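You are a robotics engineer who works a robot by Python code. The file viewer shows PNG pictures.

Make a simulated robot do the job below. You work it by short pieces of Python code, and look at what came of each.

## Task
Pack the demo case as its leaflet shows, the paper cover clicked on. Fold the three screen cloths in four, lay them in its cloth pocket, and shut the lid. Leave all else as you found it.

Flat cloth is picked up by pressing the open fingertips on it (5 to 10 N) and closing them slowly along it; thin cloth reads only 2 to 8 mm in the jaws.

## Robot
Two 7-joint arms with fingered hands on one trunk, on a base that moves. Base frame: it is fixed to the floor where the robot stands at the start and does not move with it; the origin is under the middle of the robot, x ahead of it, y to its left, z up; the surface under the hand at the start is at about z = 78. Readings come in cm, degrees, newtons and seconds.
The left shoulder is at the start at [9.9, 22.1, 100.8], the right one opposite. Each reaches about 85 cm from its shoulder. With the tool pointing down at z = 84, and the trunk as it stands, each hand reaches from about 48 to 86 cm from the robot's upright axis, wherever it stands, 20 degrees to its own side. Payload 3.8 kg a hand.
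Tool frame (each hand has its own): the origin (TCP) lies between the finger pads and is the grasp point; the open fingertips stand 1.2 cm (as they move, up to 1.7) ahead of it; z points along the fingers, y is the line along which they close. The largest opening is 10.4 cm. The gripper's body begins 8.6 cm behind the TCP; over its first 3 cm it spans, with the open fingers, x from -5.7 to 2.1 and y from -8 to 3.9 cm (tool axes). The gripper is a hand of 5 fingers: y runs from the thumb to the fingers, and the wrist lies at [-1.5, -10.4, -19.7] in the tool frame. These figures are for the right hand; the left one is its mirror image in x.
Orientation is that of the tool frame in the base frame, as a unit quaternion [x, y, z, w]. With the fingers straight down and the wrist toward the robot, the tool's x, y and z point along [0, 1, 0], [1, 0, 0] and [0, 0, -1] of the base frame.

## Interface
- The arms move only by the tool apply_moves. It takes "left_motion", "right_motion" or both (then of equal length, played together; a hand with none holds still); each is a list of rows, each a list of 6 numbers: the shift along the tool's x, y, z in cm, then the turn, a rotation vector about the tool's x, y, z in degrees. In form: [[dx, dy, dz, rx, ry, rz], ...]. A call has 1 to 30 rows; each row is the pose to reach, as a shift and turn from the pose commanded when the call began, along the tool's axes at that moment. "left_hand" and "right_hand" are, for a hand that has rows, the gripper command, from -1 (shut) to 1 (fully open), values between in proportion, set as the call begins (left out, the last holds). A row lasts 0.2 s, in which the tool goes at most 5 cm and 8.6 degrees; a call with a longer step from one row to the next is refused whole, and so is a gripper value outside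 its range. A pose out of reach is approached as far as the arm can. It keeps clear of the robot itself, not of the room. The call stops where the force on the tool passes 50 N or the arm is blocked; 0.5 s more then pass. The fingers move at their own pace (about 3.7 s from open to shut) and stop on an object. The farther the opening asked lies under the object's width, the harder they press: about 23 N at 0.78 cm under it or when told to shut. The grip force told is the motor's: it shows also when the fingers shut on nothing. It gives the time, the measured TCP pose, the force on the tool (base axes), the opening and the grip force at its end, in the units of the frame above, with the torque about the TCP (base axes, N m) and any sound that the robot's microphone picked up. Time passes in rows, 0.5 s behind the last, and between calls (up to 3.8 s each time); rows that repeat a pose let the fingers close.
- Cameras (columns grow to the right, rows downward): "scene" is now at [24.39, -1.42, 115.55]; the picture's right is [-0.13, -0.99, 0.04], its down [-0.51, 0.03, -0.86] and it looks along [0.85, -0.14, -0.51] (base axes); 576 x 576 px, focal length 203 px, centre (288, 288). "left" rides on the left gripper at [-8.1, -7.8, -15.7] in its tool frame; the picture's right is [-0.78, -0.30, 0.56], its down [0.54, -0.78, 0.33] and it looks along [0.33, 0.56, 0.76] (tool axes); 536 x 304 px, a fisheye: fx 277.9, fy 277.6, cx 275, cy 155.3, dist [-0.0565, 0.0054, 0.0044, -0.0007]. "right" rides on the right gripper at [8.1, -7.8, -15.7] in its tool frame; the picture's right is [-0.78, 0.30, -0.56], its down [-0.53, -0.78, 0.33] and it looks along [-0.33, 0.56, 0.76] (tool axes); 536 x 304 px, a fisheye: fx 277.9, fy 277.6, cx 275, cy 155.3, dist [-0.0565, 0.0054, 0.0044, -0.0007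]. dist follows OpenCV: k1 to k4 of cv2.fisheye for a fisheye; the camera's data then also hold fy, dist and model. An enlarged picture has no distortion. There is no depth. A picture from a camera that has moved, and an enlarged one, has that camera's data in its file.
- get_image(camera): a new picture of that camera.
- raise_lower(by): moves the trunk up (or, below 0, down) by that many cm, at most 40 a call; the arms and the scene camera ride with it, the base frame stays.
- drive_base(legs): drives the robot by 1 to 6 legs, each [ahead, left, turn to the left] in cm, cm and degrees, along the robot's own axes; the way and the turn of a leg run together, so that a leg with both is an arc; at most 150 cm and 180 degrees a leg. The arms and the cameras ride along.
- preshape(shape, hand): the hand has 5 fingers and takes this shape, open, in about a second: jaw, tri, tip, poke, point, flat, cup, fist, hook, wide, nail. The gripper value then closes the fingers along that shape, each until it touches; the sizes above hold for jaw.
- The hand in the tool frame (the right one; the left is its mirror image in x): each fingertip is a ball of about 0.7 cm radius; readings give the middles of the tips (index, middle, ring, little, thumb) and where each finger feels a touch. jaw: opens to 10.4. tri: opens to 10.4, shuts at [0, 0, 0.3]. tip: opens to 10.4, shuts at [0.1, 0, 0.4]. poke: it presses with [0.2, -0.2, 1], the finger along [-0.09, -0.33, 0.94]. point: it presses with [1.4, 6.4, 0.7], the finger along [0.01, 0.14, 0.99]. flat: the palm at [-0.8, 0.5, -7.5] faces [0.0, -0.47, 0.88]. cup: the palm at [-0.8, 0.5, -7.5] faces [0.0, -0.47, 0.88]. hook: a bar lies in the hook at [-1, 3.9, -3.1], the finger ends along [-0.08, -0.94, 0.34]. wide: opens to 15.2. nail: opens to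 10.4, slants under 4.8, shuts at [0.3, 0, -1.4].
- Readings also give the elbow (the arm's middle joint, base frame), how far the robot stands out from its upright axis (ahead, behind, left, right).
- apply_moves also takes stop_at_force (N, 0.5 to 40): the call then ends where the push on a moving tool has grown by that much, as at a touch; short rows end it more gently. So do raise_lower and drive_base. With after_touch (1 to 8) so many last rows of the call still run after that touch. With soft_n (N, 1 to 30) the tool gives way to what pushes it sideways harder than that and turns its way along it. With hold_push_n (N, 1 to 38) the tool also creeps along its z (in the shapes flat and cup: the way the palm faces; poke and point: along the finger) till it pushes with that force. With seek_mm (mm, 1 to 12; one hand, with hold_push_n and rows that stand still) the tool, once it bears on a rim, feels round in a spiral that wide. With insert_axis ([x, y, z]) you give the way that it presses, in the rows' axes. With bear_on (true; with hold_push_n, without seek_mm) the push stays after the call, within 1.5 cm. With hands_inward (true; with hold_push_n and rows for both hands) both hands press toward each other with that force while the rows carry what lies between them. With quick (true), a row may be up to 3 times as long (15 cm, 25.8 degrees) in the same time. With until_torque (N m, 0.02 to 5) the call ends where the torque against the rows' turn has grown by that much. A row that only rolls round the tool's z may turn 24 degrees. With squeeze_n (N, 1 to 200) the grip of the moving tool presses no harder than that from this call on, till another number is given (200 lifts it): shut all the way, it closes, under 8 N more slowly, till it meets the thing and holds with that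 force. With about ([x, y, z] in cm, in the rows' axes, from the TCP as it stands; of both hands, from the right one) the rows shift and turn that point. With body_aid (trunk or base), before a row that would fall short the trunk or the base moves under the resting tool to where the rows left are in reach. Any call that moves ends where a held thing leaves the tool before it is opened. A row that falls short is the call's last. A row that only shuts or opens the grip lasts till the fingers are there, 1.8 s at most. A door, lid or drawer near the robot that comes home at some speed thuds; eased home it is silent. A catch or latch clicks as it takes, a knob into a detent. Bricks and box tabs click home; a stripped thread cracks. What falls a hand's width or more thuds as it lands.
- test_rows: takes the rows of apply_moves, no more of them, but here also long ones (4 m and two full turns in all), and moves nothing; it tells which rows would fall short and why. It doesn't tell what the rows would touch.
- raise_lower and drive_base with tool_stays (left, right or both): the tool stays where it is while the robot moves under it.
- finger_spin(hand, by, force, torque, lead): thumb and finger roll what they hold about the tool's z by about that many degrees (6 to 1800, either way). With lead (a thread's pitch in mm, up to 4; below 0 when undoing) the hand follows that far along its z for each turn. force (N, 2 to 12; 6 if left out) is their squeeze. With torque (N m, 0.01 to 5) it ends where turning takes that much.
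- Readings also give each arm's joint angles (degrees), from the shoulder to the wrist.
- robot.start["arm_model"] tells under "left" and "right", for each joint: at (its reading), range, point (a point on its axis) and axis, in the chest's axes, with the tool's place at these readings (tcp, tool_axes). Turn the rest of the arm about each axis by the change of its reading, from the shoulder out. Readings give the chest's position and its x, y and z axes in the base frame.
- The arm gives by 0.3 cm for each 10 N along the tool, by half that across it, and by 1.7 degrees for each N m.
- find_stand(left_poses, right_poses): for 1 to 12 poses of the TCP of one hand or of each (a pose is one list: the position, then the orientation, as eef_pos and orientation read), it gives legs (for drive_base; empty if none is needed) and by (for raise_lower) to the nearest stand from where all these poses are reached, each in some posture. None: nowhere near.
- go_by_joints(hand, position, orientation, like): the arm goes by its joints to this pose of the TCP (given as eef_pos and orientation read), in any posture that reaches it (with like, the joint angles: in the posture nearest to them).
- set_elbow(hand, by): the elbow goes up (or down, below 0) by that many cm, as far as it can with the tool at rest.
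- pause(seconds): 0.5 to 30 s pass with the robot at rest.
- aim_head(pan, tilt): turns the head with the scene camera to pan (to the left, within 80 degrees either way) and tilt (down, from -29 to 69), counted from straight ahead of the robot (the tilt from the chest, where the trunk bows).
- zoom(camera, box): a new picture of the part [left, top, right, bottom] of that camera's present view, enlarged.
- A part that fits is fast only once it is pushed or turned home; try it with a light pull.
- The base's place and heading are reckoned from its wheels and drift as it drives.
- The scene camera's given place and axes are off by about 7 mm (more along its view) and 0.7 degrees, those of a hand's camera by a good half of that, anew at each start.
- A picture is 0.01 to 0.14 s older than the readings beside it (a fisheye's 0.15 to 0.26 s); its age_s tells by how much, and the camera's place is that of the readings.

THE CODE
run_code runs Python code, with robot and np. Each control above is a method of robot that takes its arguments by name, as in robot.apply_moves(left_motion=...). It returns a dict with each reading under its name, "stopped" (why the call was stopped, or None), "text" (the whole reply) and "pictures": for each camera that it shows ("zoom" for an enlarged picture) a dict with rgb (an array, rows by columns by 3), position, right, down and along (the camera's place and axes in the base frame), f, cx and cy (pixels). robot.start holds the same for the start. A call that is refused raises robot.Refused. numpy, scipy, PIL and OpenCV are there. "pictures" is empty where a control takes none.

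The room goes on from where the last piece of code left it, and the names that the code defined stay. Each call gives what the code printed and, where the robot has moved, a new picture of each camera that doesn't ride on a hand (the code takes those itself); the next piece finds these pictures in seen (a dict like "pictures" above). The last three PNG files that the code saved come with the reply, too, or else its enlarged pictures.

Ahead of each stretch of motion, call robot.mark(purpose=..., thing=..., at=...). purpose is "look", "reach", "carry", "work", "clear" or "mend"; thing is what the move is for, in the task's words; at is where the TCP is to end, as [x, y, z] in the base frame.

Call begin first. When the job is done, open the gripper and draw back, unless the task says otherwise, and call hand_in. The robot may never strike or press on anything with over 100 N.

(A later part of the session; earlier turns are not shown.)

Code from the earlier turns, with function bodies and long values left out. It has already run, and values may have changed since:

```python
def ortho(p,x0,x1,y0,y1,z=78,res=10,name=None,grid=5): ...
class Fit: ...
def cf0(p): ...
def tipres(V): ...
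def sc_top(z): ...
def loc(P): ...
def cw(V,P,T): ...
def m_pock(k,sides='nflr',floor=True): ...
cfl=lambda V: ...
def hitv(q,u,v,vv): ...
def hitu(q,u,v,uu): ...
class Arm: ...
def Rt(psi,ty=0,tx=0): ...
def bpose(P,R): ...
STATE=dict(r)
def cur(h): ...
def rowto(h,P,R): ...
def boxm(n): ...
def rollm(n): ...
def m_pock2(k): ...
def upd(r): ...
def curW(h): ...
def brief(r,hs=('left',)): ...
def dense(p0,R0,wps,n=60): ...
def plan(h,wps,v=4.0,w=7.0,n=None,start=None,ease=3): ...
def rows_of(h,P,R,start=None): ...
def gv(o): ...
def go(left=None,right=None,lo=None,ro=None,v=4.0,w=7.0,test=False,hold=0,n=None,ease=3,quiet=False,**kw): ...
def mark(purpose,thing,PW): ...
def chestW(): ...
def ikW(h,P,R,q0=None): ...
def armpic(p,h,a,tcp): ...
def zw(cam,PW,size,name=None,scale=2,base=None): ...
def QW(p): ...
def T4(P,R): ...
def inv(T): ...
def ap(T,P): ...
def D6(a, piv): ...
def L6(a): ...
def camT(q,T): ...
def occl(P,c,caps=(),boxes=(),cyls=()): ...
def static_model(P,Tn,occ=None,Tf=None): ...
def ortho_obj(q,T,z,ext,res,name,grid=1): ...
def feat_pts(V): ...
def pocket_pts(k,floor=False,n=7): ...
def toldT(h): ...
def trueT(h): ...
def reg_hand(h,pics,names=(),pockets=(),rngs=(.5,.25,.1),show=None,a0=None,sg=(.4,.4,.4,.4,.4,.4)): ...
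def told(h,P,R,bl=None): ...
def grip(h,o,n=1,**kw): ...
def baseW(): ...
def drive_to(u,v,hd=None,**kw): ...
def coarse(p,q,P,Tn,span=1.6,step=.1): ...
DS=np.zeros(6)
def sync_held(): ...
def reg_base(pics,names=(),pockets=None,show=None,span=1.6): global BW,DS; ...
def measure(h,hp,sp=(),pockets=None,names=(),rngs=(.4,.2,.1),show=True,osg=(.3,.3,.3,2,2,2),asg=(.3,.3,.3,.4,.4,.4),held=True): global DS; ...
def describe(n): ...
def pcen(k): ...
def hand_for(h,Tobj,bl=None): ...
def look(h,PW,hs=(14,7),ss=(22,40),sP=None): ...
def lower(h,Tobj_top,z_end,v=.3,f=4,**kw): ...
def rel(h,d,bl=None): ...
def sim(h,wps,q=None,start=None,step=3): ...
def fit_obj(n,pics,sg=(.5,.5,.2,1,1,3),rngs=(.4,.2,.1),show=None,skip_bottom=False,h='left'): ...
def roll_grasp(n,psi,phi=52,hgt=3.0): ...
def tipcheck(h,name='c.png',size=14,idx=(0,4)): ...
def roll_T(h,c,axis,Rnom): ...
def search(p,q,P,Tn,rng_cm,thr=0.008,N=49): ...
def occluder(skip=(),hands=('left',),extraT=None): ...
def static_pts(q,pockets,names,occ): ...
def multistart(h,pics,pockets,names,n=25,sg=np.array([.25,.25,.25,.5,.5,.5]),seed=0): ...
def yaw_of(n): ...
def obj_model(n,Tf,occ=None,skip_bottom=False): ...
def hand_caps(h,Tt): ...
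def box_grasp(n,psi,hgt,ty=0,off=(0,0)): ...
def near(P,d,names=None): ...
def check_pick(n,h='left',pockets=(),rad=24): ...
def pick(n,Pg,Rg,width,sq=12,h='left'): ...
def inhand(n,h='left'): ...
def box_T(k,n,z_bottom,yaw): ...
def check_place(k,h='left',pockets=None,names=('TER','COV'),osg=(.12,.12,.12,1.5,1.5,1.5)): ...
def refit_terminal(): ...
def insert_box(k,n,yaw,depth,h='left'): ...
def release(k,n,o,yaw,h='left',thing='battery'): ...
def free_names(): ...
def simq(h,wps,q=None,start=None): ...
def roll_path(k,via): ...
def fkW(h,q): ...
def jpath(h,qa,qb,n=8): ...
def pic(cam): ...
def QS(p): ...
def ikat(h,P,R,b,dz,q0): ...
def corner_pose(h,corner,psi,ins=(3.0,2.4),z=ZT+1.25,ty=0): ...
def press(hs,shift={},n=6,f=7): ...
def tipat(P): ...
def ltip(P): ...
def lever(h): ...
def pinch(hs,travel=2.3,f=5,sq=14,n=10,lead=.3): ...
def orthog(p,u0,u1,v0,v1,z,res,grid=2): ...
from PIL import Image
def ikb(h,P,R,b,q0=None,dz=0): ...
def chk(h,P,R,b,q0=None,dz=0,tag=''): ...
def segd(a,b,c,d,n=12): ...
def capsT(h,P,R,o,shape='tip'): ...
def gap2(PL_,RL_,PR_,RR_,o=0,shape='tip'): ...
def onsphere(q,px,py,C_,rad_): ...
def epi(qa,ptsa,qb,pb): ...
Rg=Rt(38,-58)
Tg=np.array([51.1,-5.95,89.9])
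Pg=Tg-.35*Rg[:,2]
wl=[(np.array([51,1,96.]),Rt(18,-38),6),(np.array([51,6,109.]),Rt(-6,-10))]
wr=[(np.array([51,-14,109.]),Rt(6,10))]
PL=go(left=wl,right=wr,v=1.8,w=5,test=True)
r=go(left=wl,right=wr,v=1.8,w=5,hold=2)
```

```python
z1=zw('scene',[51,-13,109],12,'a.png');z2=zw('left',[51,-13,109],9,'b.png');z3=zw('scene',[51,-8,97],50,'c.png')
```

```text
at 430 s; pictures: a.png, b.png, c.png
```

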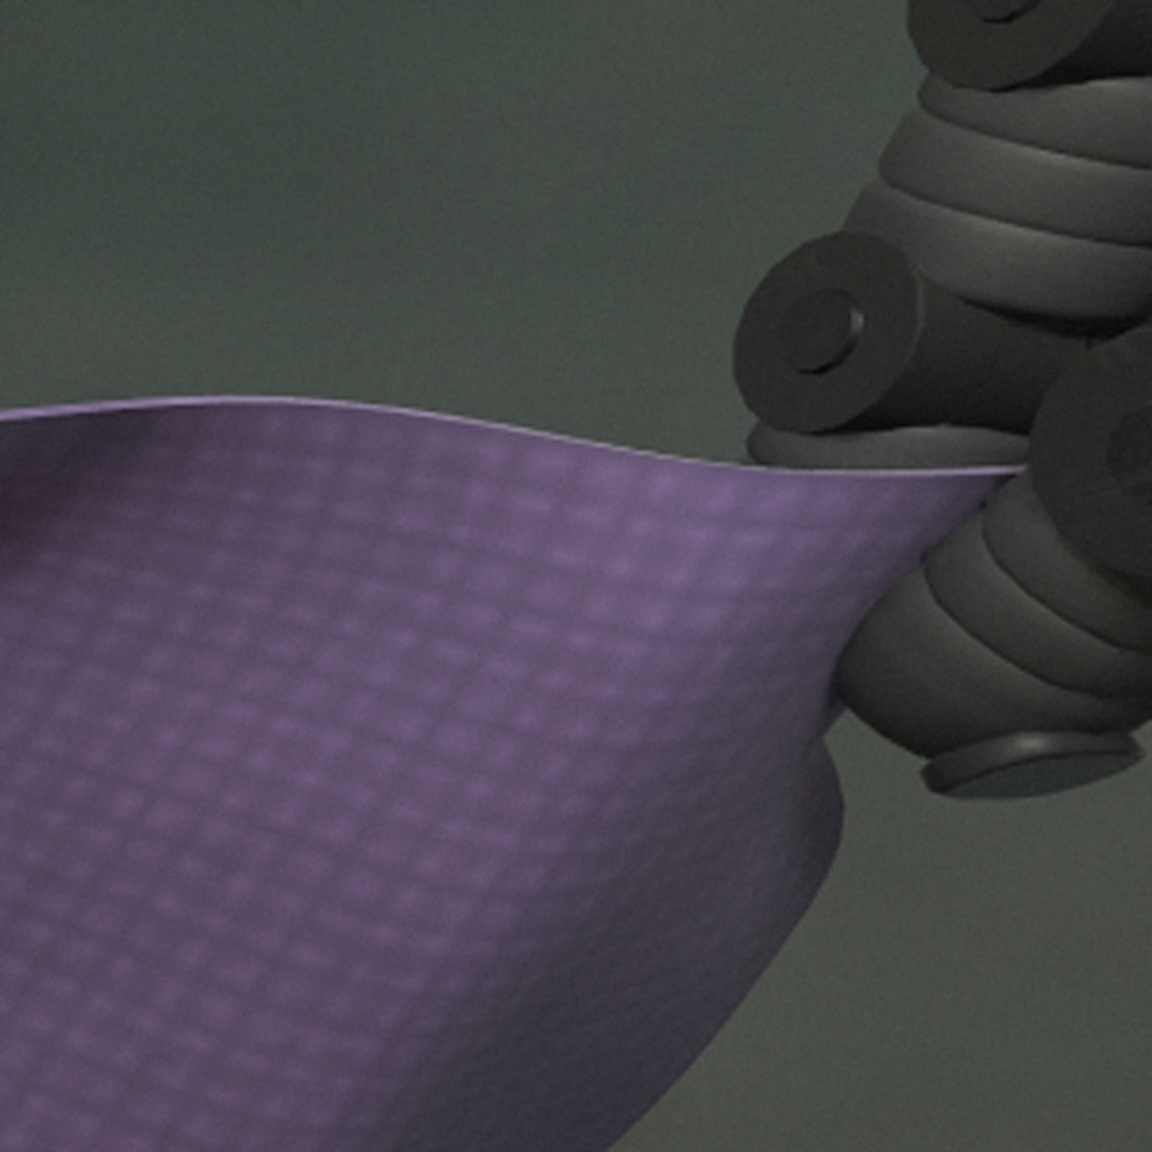

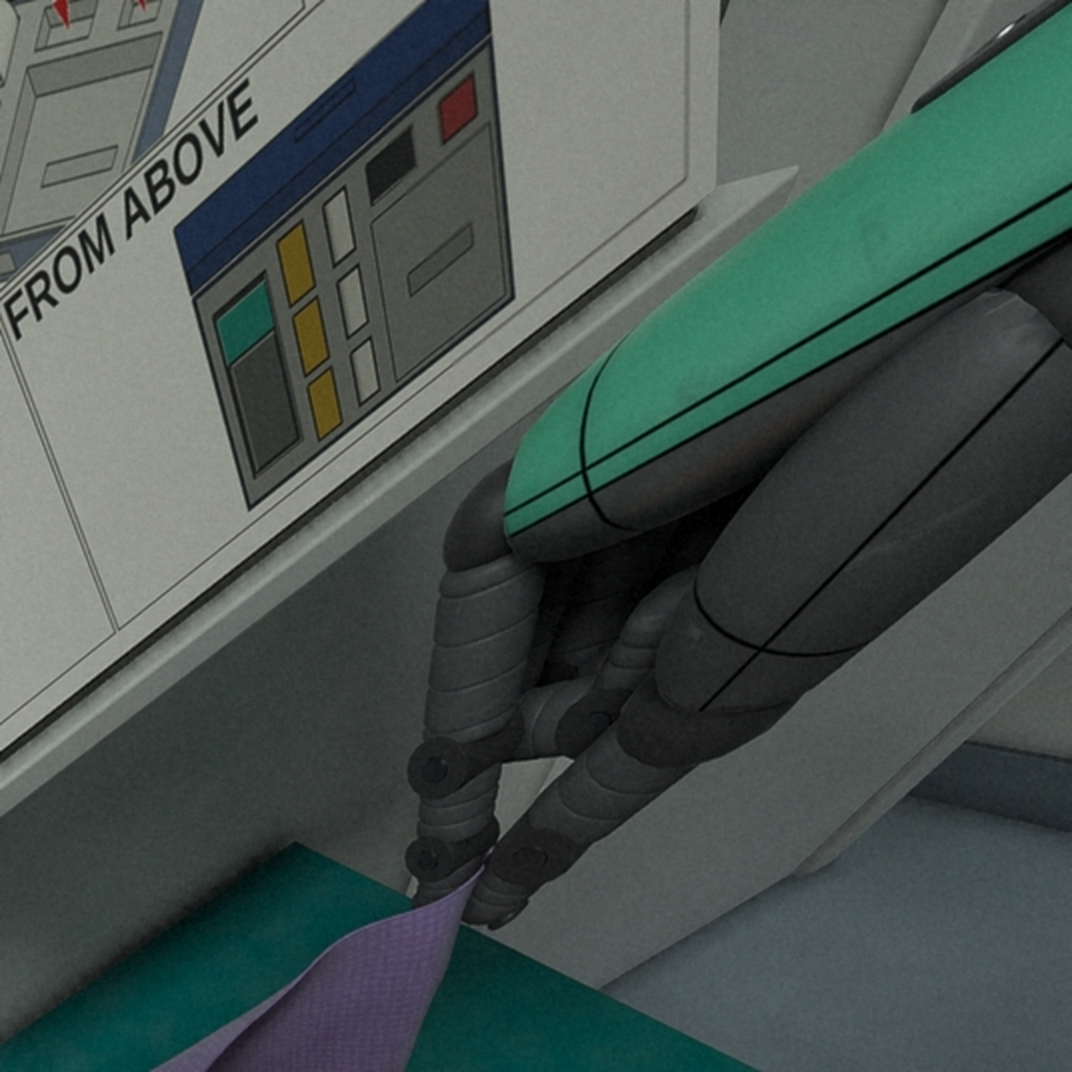

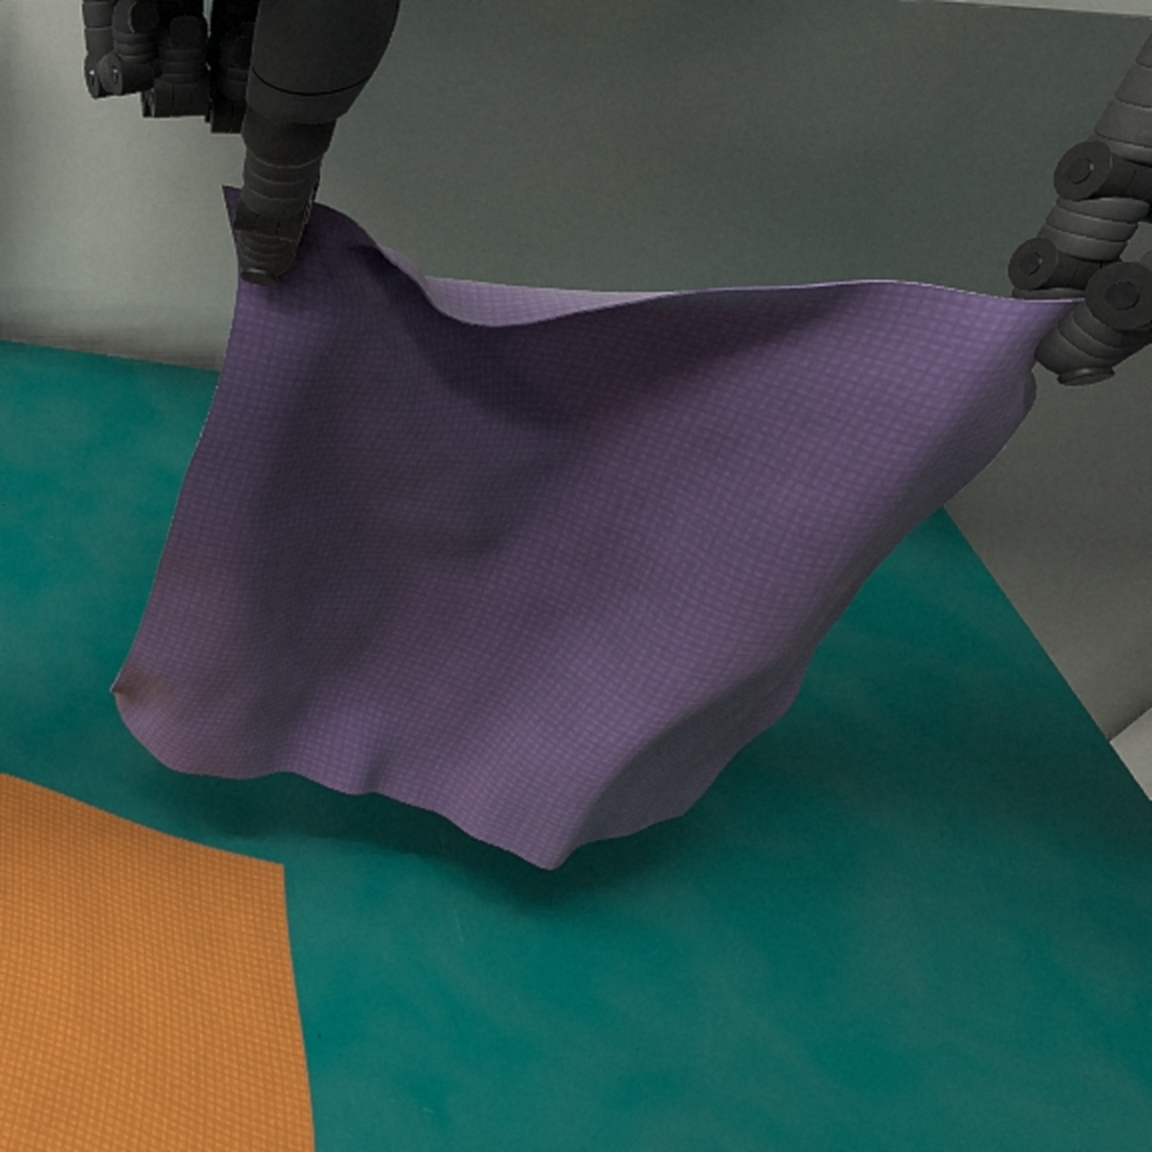

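```python
mark('mend','purple screen cloth',[46.4,-7.6,109])
r=go(left=[rel('left',[0,.8,0])],right=[rel('right',[0,-.8,0])],v=.5,ease=0)
drive_to(-2,-3.5)
r=upd(robot.aim_head(pan=0,tilt=34))
print(STATE['left_force'],STATE['right_force'])
```

```text
t 430.7 stopped: None []
  left W [ 50.98   6.73 109.08] F [-0.2, 0.0, 0.0] T [0.0, -0.04, 0.03] open 0.0 grip 10.3 elbow [ 34.7   39.45 110.3 ] q [78.9, 16.5, -53.7, 107.6, 46.3, -102.4, 65.6]
  right W [ 51.08 -14.8  109.06] F [-0.5, 0.0, -0.2] T [0.02, -0.06, -0.04] open 0.0 grip 13.7 elbow [ 16.26 -38.46 116.01] q [77.2, 76.0, -49.6, 117.5, 82.2, -75.6, 37.7]
drove None 432.9 [-2.2  -3.41  0.12]
[-0.3, 0.1, -0.2] [-0.2, -0.1, 0.0]
at 434 s; pictures: scene
```

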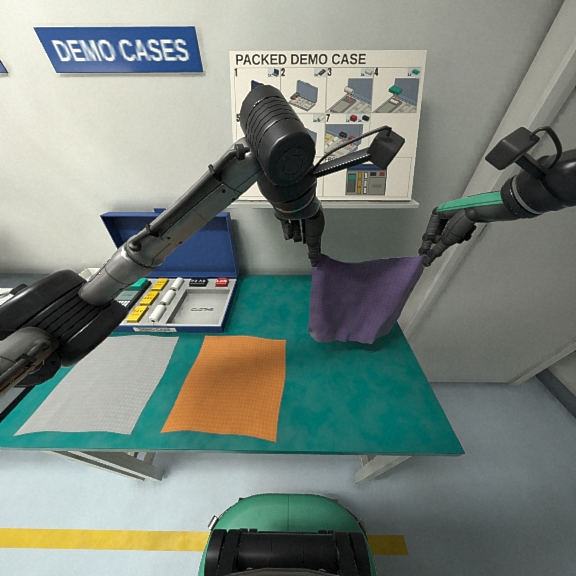

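```python
p1=zw('scene',[63,38,81],40);p2=zw('scene',[62,28,80],24)
reg_base([p1,p2],names=['TER','B1','B2','rC'],pockets=['C'],span=1.6,show='b.png')
print(DS,curW('left')[0],curW('right')[0])
z3=zw('scene',[46,-18,95],56,'a.png');Image.fromarray(pic('right')['rgb']).resize((1072,608),Image.LANCZOS).save('c.png')
```

```text
s [ 0.13  0.03  0.02 -0.1  -0.04 -0.01] +- [0.05 0.05 0.04 0.03 0.04 0.04]
[('C', 33, 48, 0.012), ('TER', 44, 104, 0.011), ('B1', 38, 38, 0.026), ('B2', 38, 38, 0.017), ('rC', 23, 23, 0.023), ('C', 47, 48, 0.009)]
BW [ 0.26 -0.15 16.18] base [-2.05 -3.34  0.12]
[ 0.    0.    0.02 -0.1  -0.04 -0.  ] [ 46.49  -8.11 109.11] [ 46.6  -29.62 109.06]
at 439 s; pictures: b.png, a.png, c.png
```

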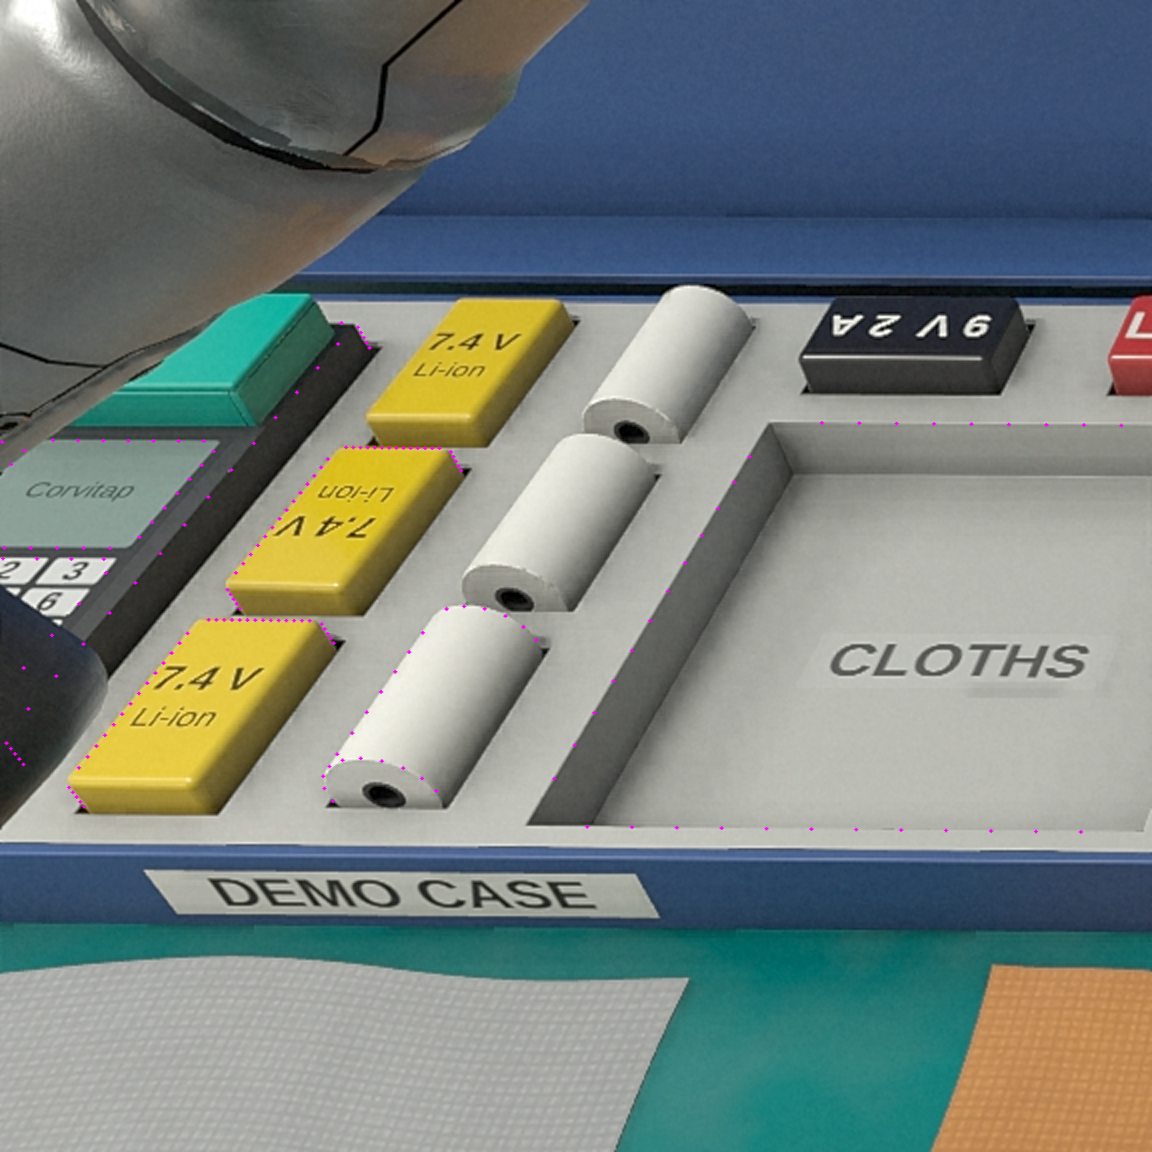

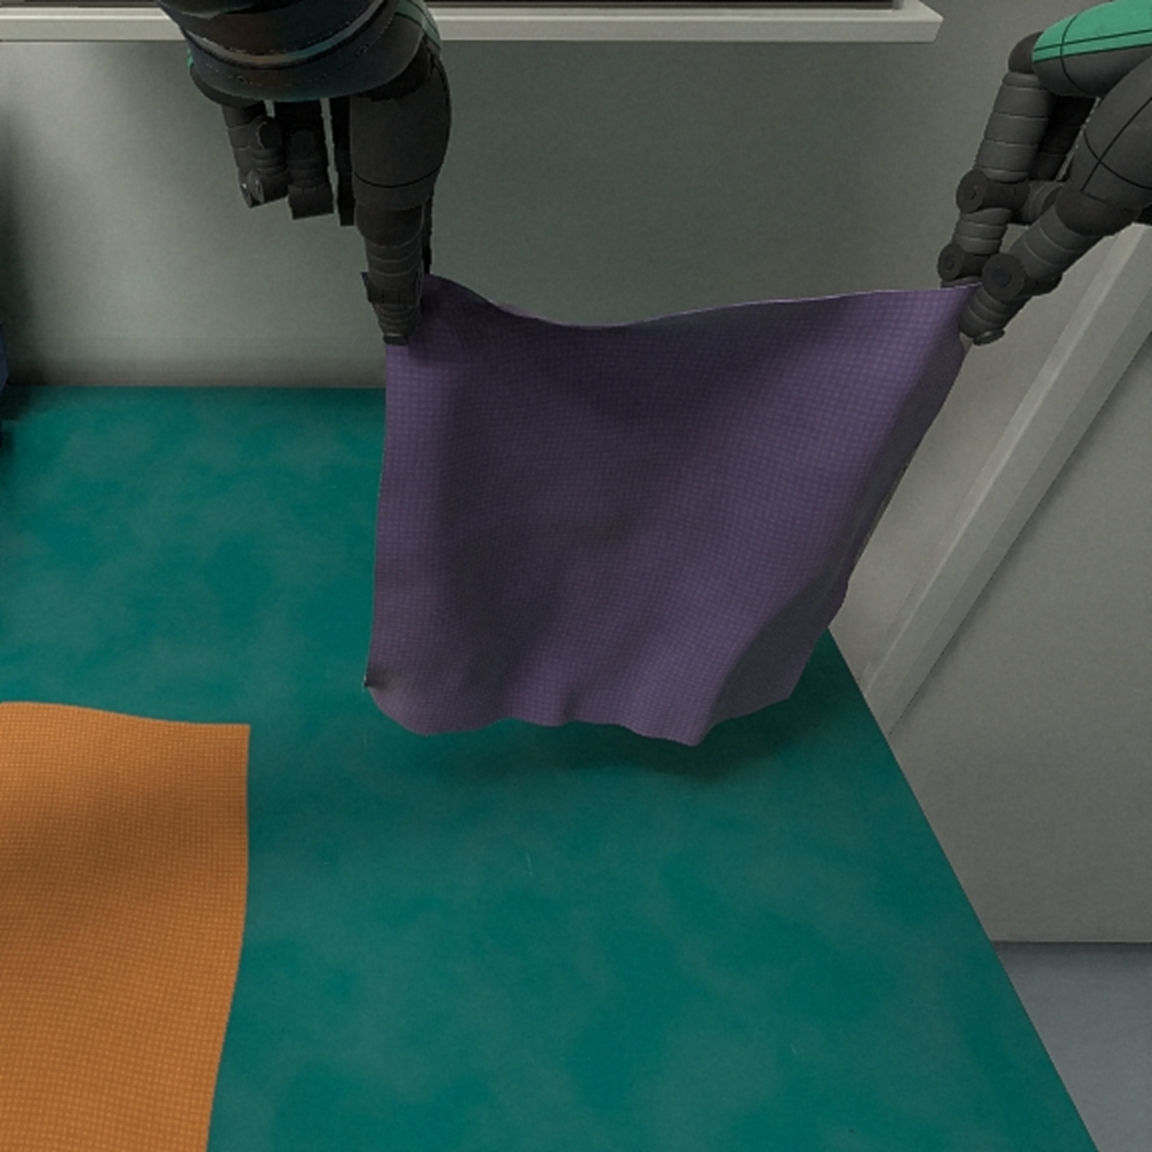

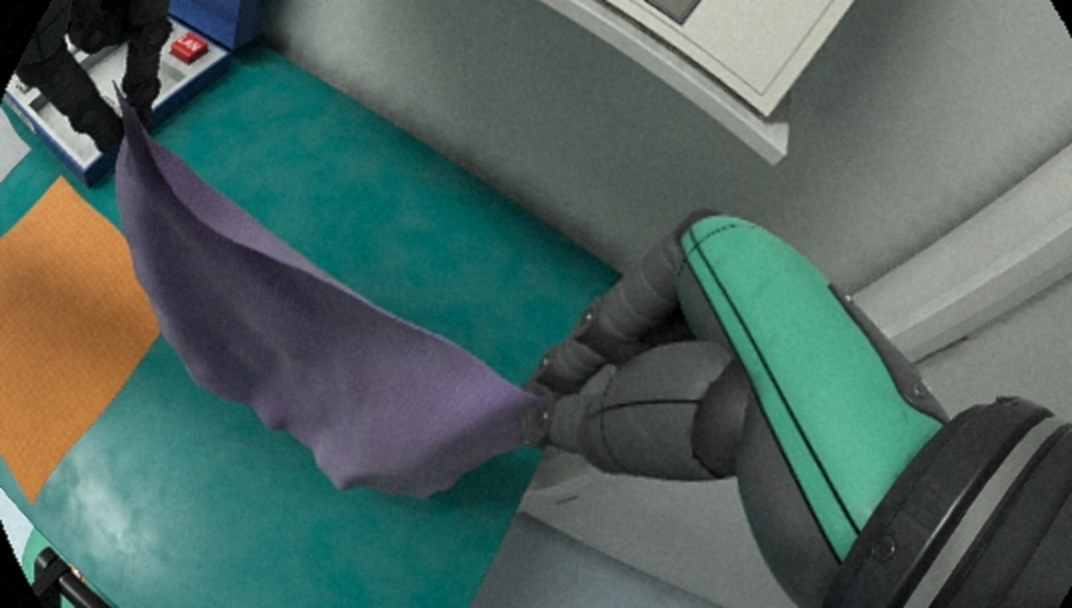

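```python
z1=zw('scene',[46,-26,88],24,'a.png');z2=zw('left',[46,-26,88],20,'b.png');z3=zw('right',[46,-24,88],14,'c.png')
```

```text
at 445 s; pictures: a.png, b.png, c.png
```

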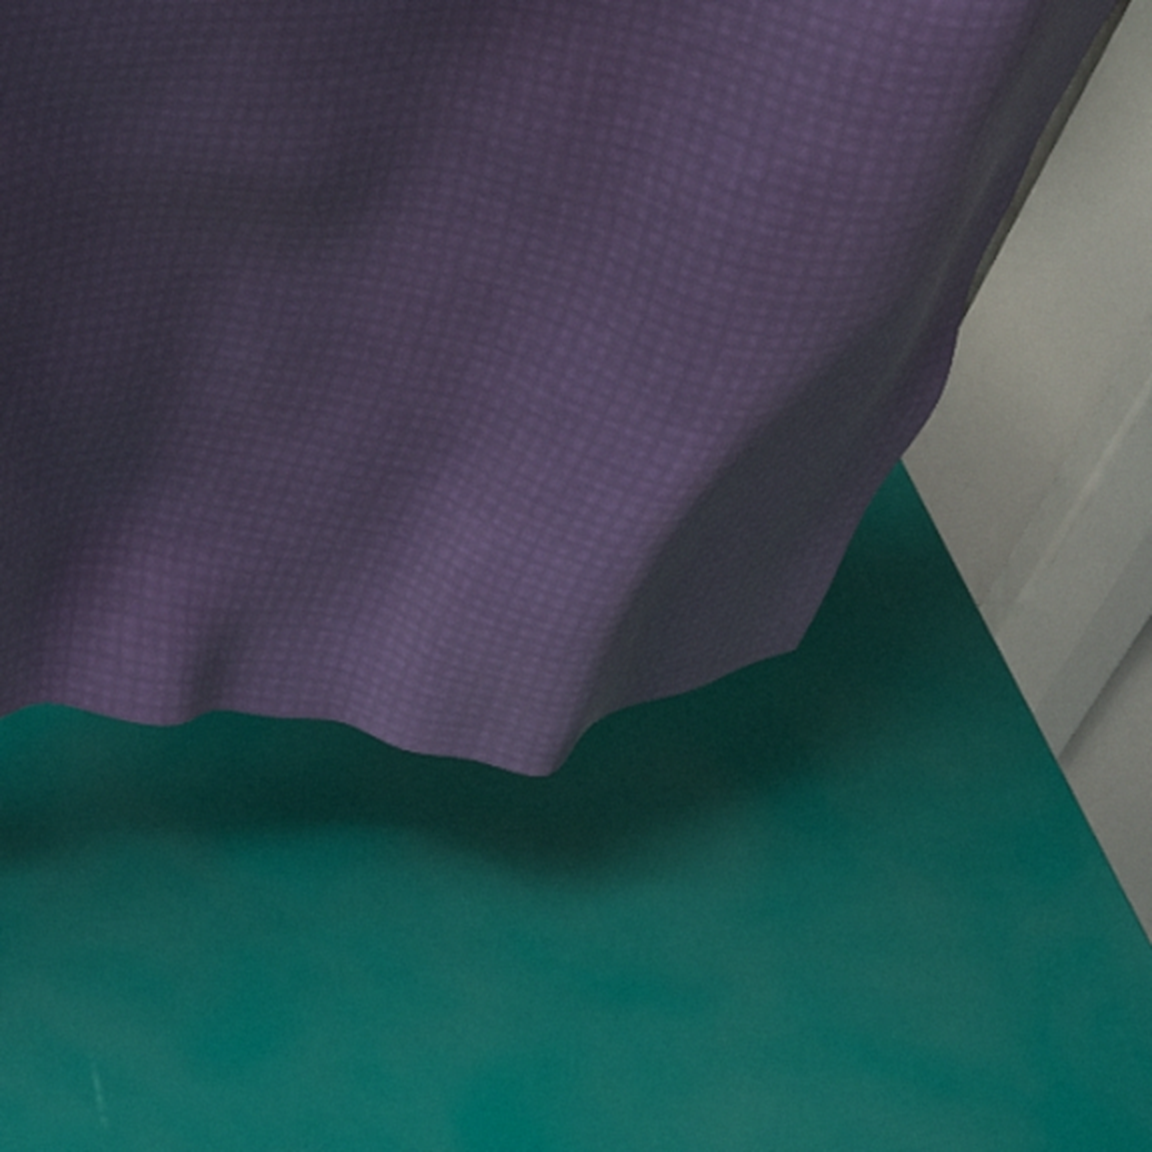

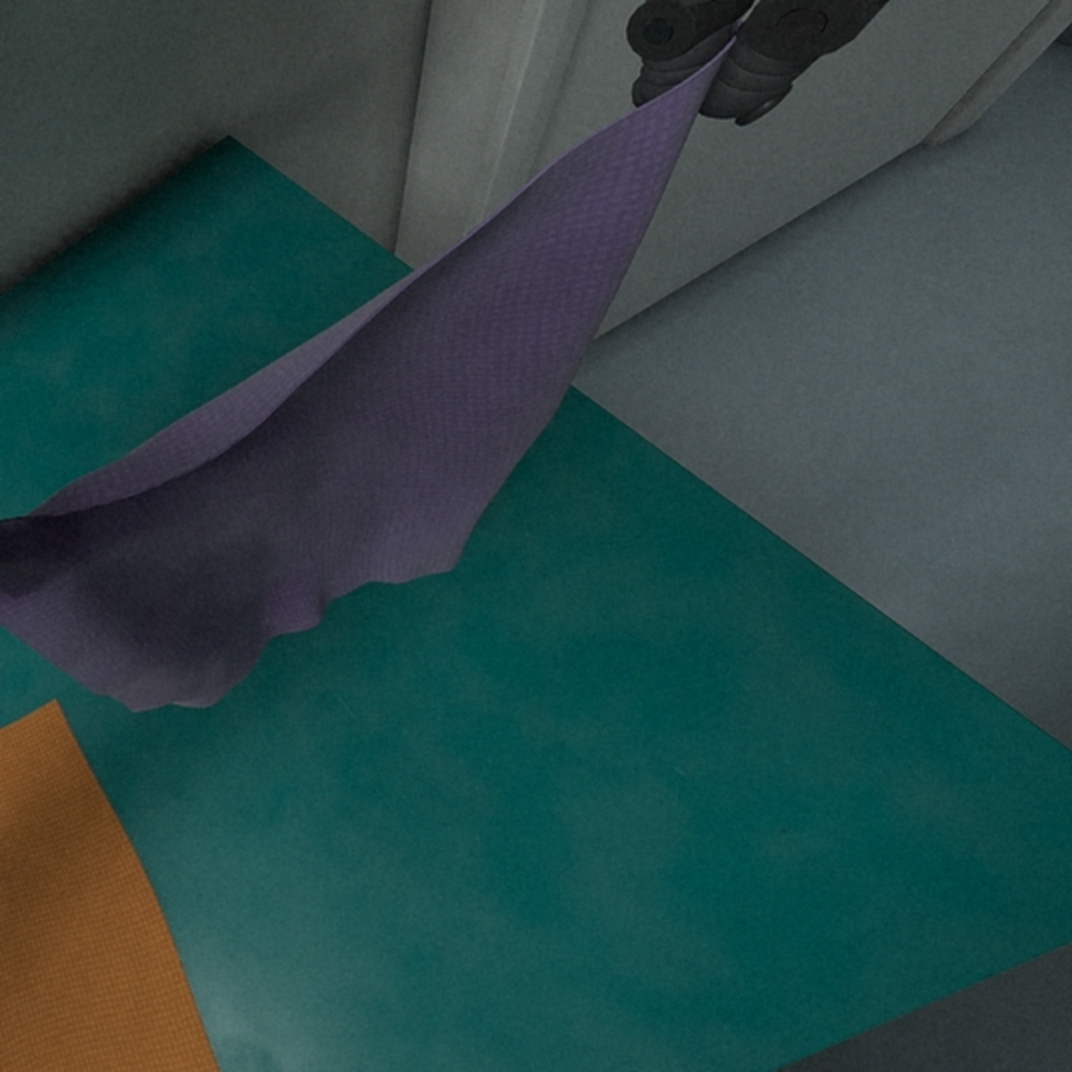

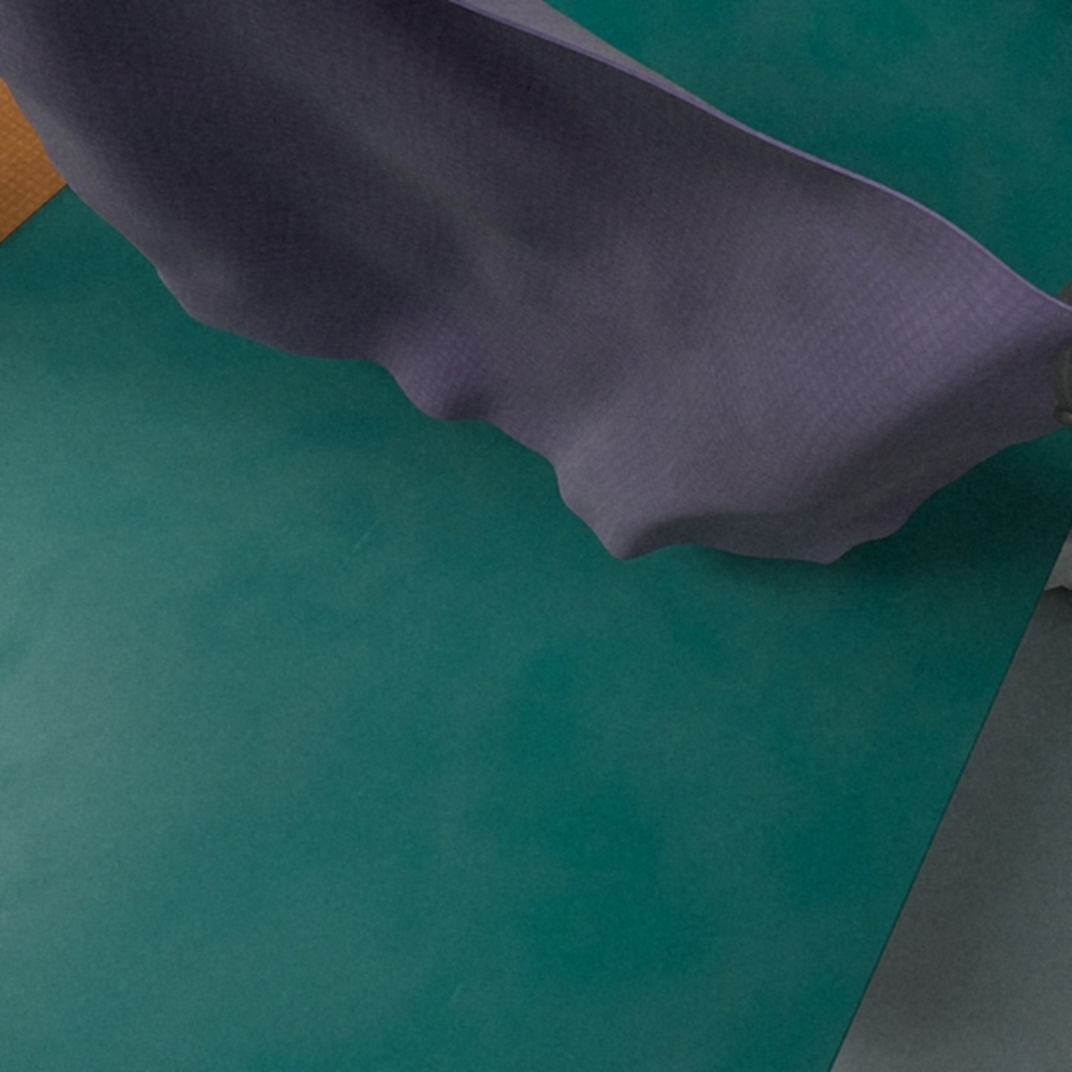

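```python
def two(pts,vl,vr,RL_,RR_):
    return [told('left',[u,vl,z],RL_,b) for u,z,b in pts],[told('right',[u,vr,z],RR_,b) for u,z,b in pts]
RL_,RR_=Rt(-6,-10),Rt(6,10)
wl,wr=two([(37.5,103.4,1.5),(45,97.9,2),(52.5,90.6,0)],-7.9,-29.8,RL_,RR_)
sim('left',wl,step=3);go(left=wl,right=wr,v=1.5,test=True)
```

```text
[ 40.3  -8.  105. ] [108.  30. -88. 122.  66. -81.  91.] err 0.01 elbow [ 28.  31. 123.] wrist [ 30.  -2. 124.]
   [44.3 -8.  98. ] [ 94.  30. -87. 116.  53. -78.  87.] err 0.01 elbow [ 29.  31. 116.] wrist [ 34.  -2. 117.]
   [51.5 -8.  91.2] [ 78.  25. -81.  99.  43. -71.  74.] err 0.0 elbow [ 29.  28. 109.] wrist [ 42.  -2. 110.]
   [52.4 -8.  90.3] [ 75.  24. -78.  96.  41. -71.  71.] err 0.0 elbow [ 29.  28. 108.] wrist [ 43.  -2. 109.]
22 rows: every row is in reach
left
at 449 s; pictures: scene
```

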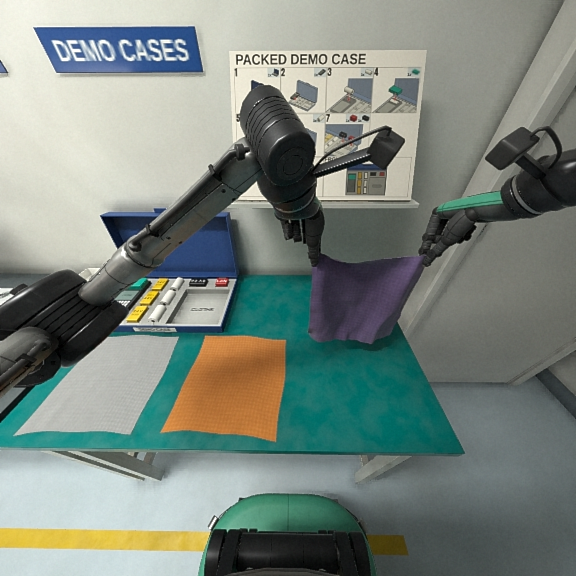

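```python
mark('work','purple screen cloth',[52.5,-7.9,90.6])
r=go(left=wl,right=wr,v=1.5,hold=2)
z1=zw('scene',[44,-19,80],44,'a.png');z2=zw('left',[44,-18,79],32,'b.png');z3=zw('right',[44,-20,79],32)
ortho(QS(z3),30,60,-36,-2,78.3,30,'c.png',2)
```

```text
t 454.8 stopped: None [('left_mean force', [-0.27, 0.11, -0.05]), ('right_mean force', [-0.24, 0.07, -0.08])]
  left W [52.43 -7.92 90.23] F [-0.3, 0.2, 0.0] T [-0.04, -0.03, 0.01] open 0.0 grip 10.1 elbow [ 27.2   26.52 103.7 ] q [65.8, 21.0, -67.1, 96.3, 34.3, -76.3, 63.8]
  right W [ 52.4  -29.81  90.26] F [-0.2, 0.1, -0.1] T [0.02, -0.02, -0.02] open 0.0 grip 13.9 elbow [ 13.81 -51.95 111.08] q [62.4, 69.1, -62.9, 106.2, 65.2, -51.8, 36.4]
Traceback (most recent call last):
  File "code195", line 3, in <module>
    z1=zw('scene',[44,-19,80],44,'a.png');z2=zw('left',[44,-18,79],32,'b.png');z3=zw('right',[44,-20,79],32)
                                             ~~^^^^^^^^^^^^^^^^^^^^^^^^^^^^^^^
  File "code22", line 12, in zw
    p=zoom_at(cam,w2b(PW),size_cm=size,base=base,name=name,scale=scale);return p
  File "code6", line 10, in zoom_at
    r=robot.zoom(camera=cam,box=[float(cx-hw),float(cy-hh),float(cx+hw),float(cy+hh)]); p=r['pictures']['zoom']
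Refused: -10.897157674924301 is not a number from 0 to 536
at 456 s; pictures: scene, a.png
```

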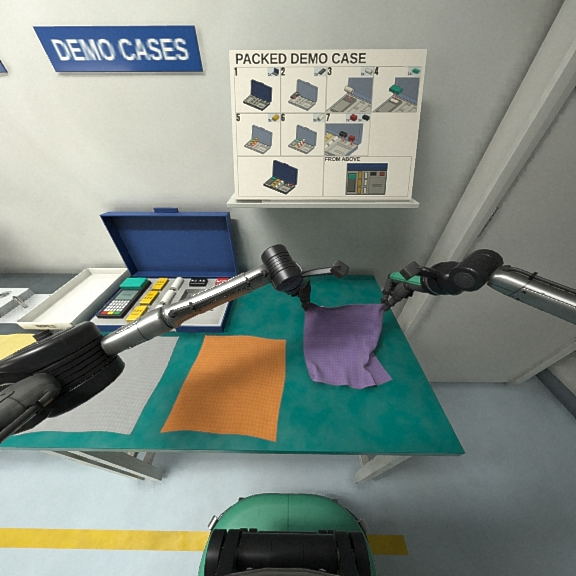

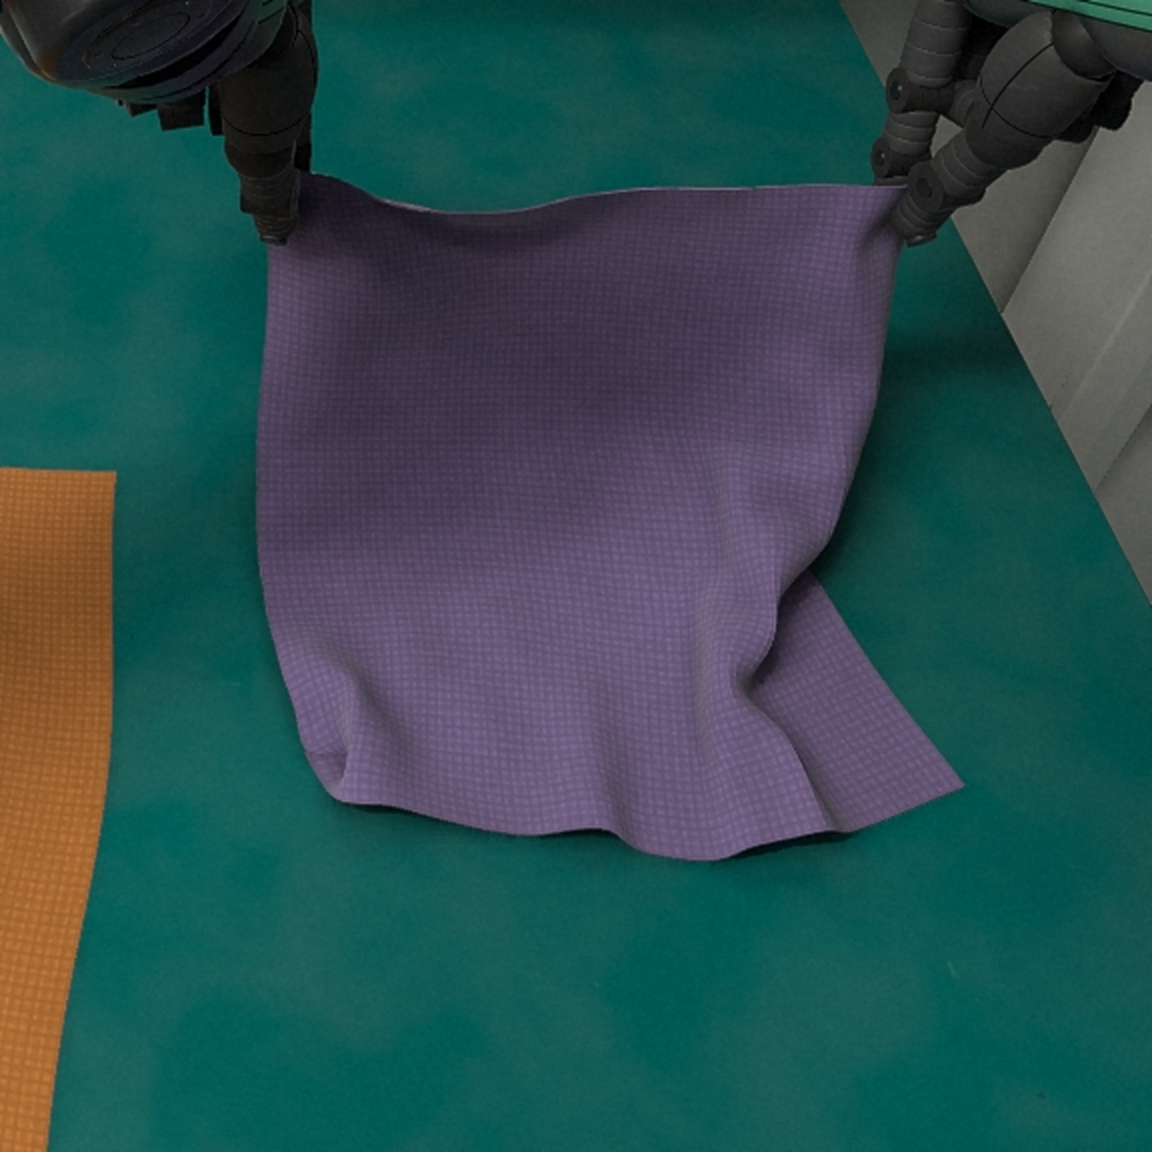

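```python
wl,wr=two([(60,83.2,2),(63.2,80.0,0)],-7.7,-29.95,Rt(0,-8),Rt(0,8))
go(left=wl,right=wr,v=1.8,test=True)
mark('work','purple screen cloth',[63.2,-7.7,80])
r=go(left=wl,right=wr,v=1.8)
mark('clear','purple screen cloth',[46,-8,87])
r=upd(robot.apply_moves(left_motion=[[0]*6]*3,right_motion=[[0]*6]*3,left_hand=gv(3.2),right_hand=gv(3.2)))
wl=[rel('left',[0,0,4],2),told('left',[44,-7.5,88],Rt(-6,-8))];wr=[rel('right',[0,0,4],2),told('right',[44,-29,88],Rt(6,8))]
r=go(left=wl,right=wr,v=3.5,hold=2)
z1=zw('scene',[49,-19,79],44,'a.png');ortho(QS(z1),32,68,-38,-2,78.3,30,'b.png',2);Image.fromarray(pic('left')['rgb']).resize((1072,608),Image.LANCZOS).save('c.png')
```

```text
11 rows: every row is in reach
left 
t 463.4 stopped: None []
  left W [63.08 -7.77 79.82] F [-0.5, 0.0, 0.1] T [-0.02, -0.05, 0.01] open 0.0 grip 10.1 elbow [ 28.01  18.16 103.1 ] q [65.6, 4.5, -68.6, 55.0, 29.3, -56.2, 57.2]
  right W [ 63.05 -29.92  79.7 ] F [-0.1, 0.0, -0.4] T [0.03, -0.03, 0.0] open 0.0 grip 14.0 elbow [ 21.9  -44.11 105.4 ] q [62.1, 44.4, -65.9, 70.5, 57.4, -44.5, 30.4]
t 467.7 stopped: None [('left_mean force', [-0.38, 0.18, -0.08]), ('right_mean force', [-0.07, 0.01, -0.09])]
  left W [43.92 -7.54 87.78] F [-0.2, 0.4, -0.1] T [-0.05, -0.03, -0.02] open 3.38 grip 0.1 elbow [ 24.87  28.86 101.49] q [59.7, 25.9, -71.5, 113.1, 27.0, -83.7, 73.0]
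  right W [ 43.9  -28.97  87.71] F [0.2, -0.1, -0.3] T [0.04, 0.01, 0.03] open 3.28 grip 0.1 elbow [  8.38 -54.14 113.39] q [52.8, 81.5, -63.0, 124.6, 53.9, -47.3, 50.1]
at 468 s; pictures: scene, a.png, b.png, c.png
```

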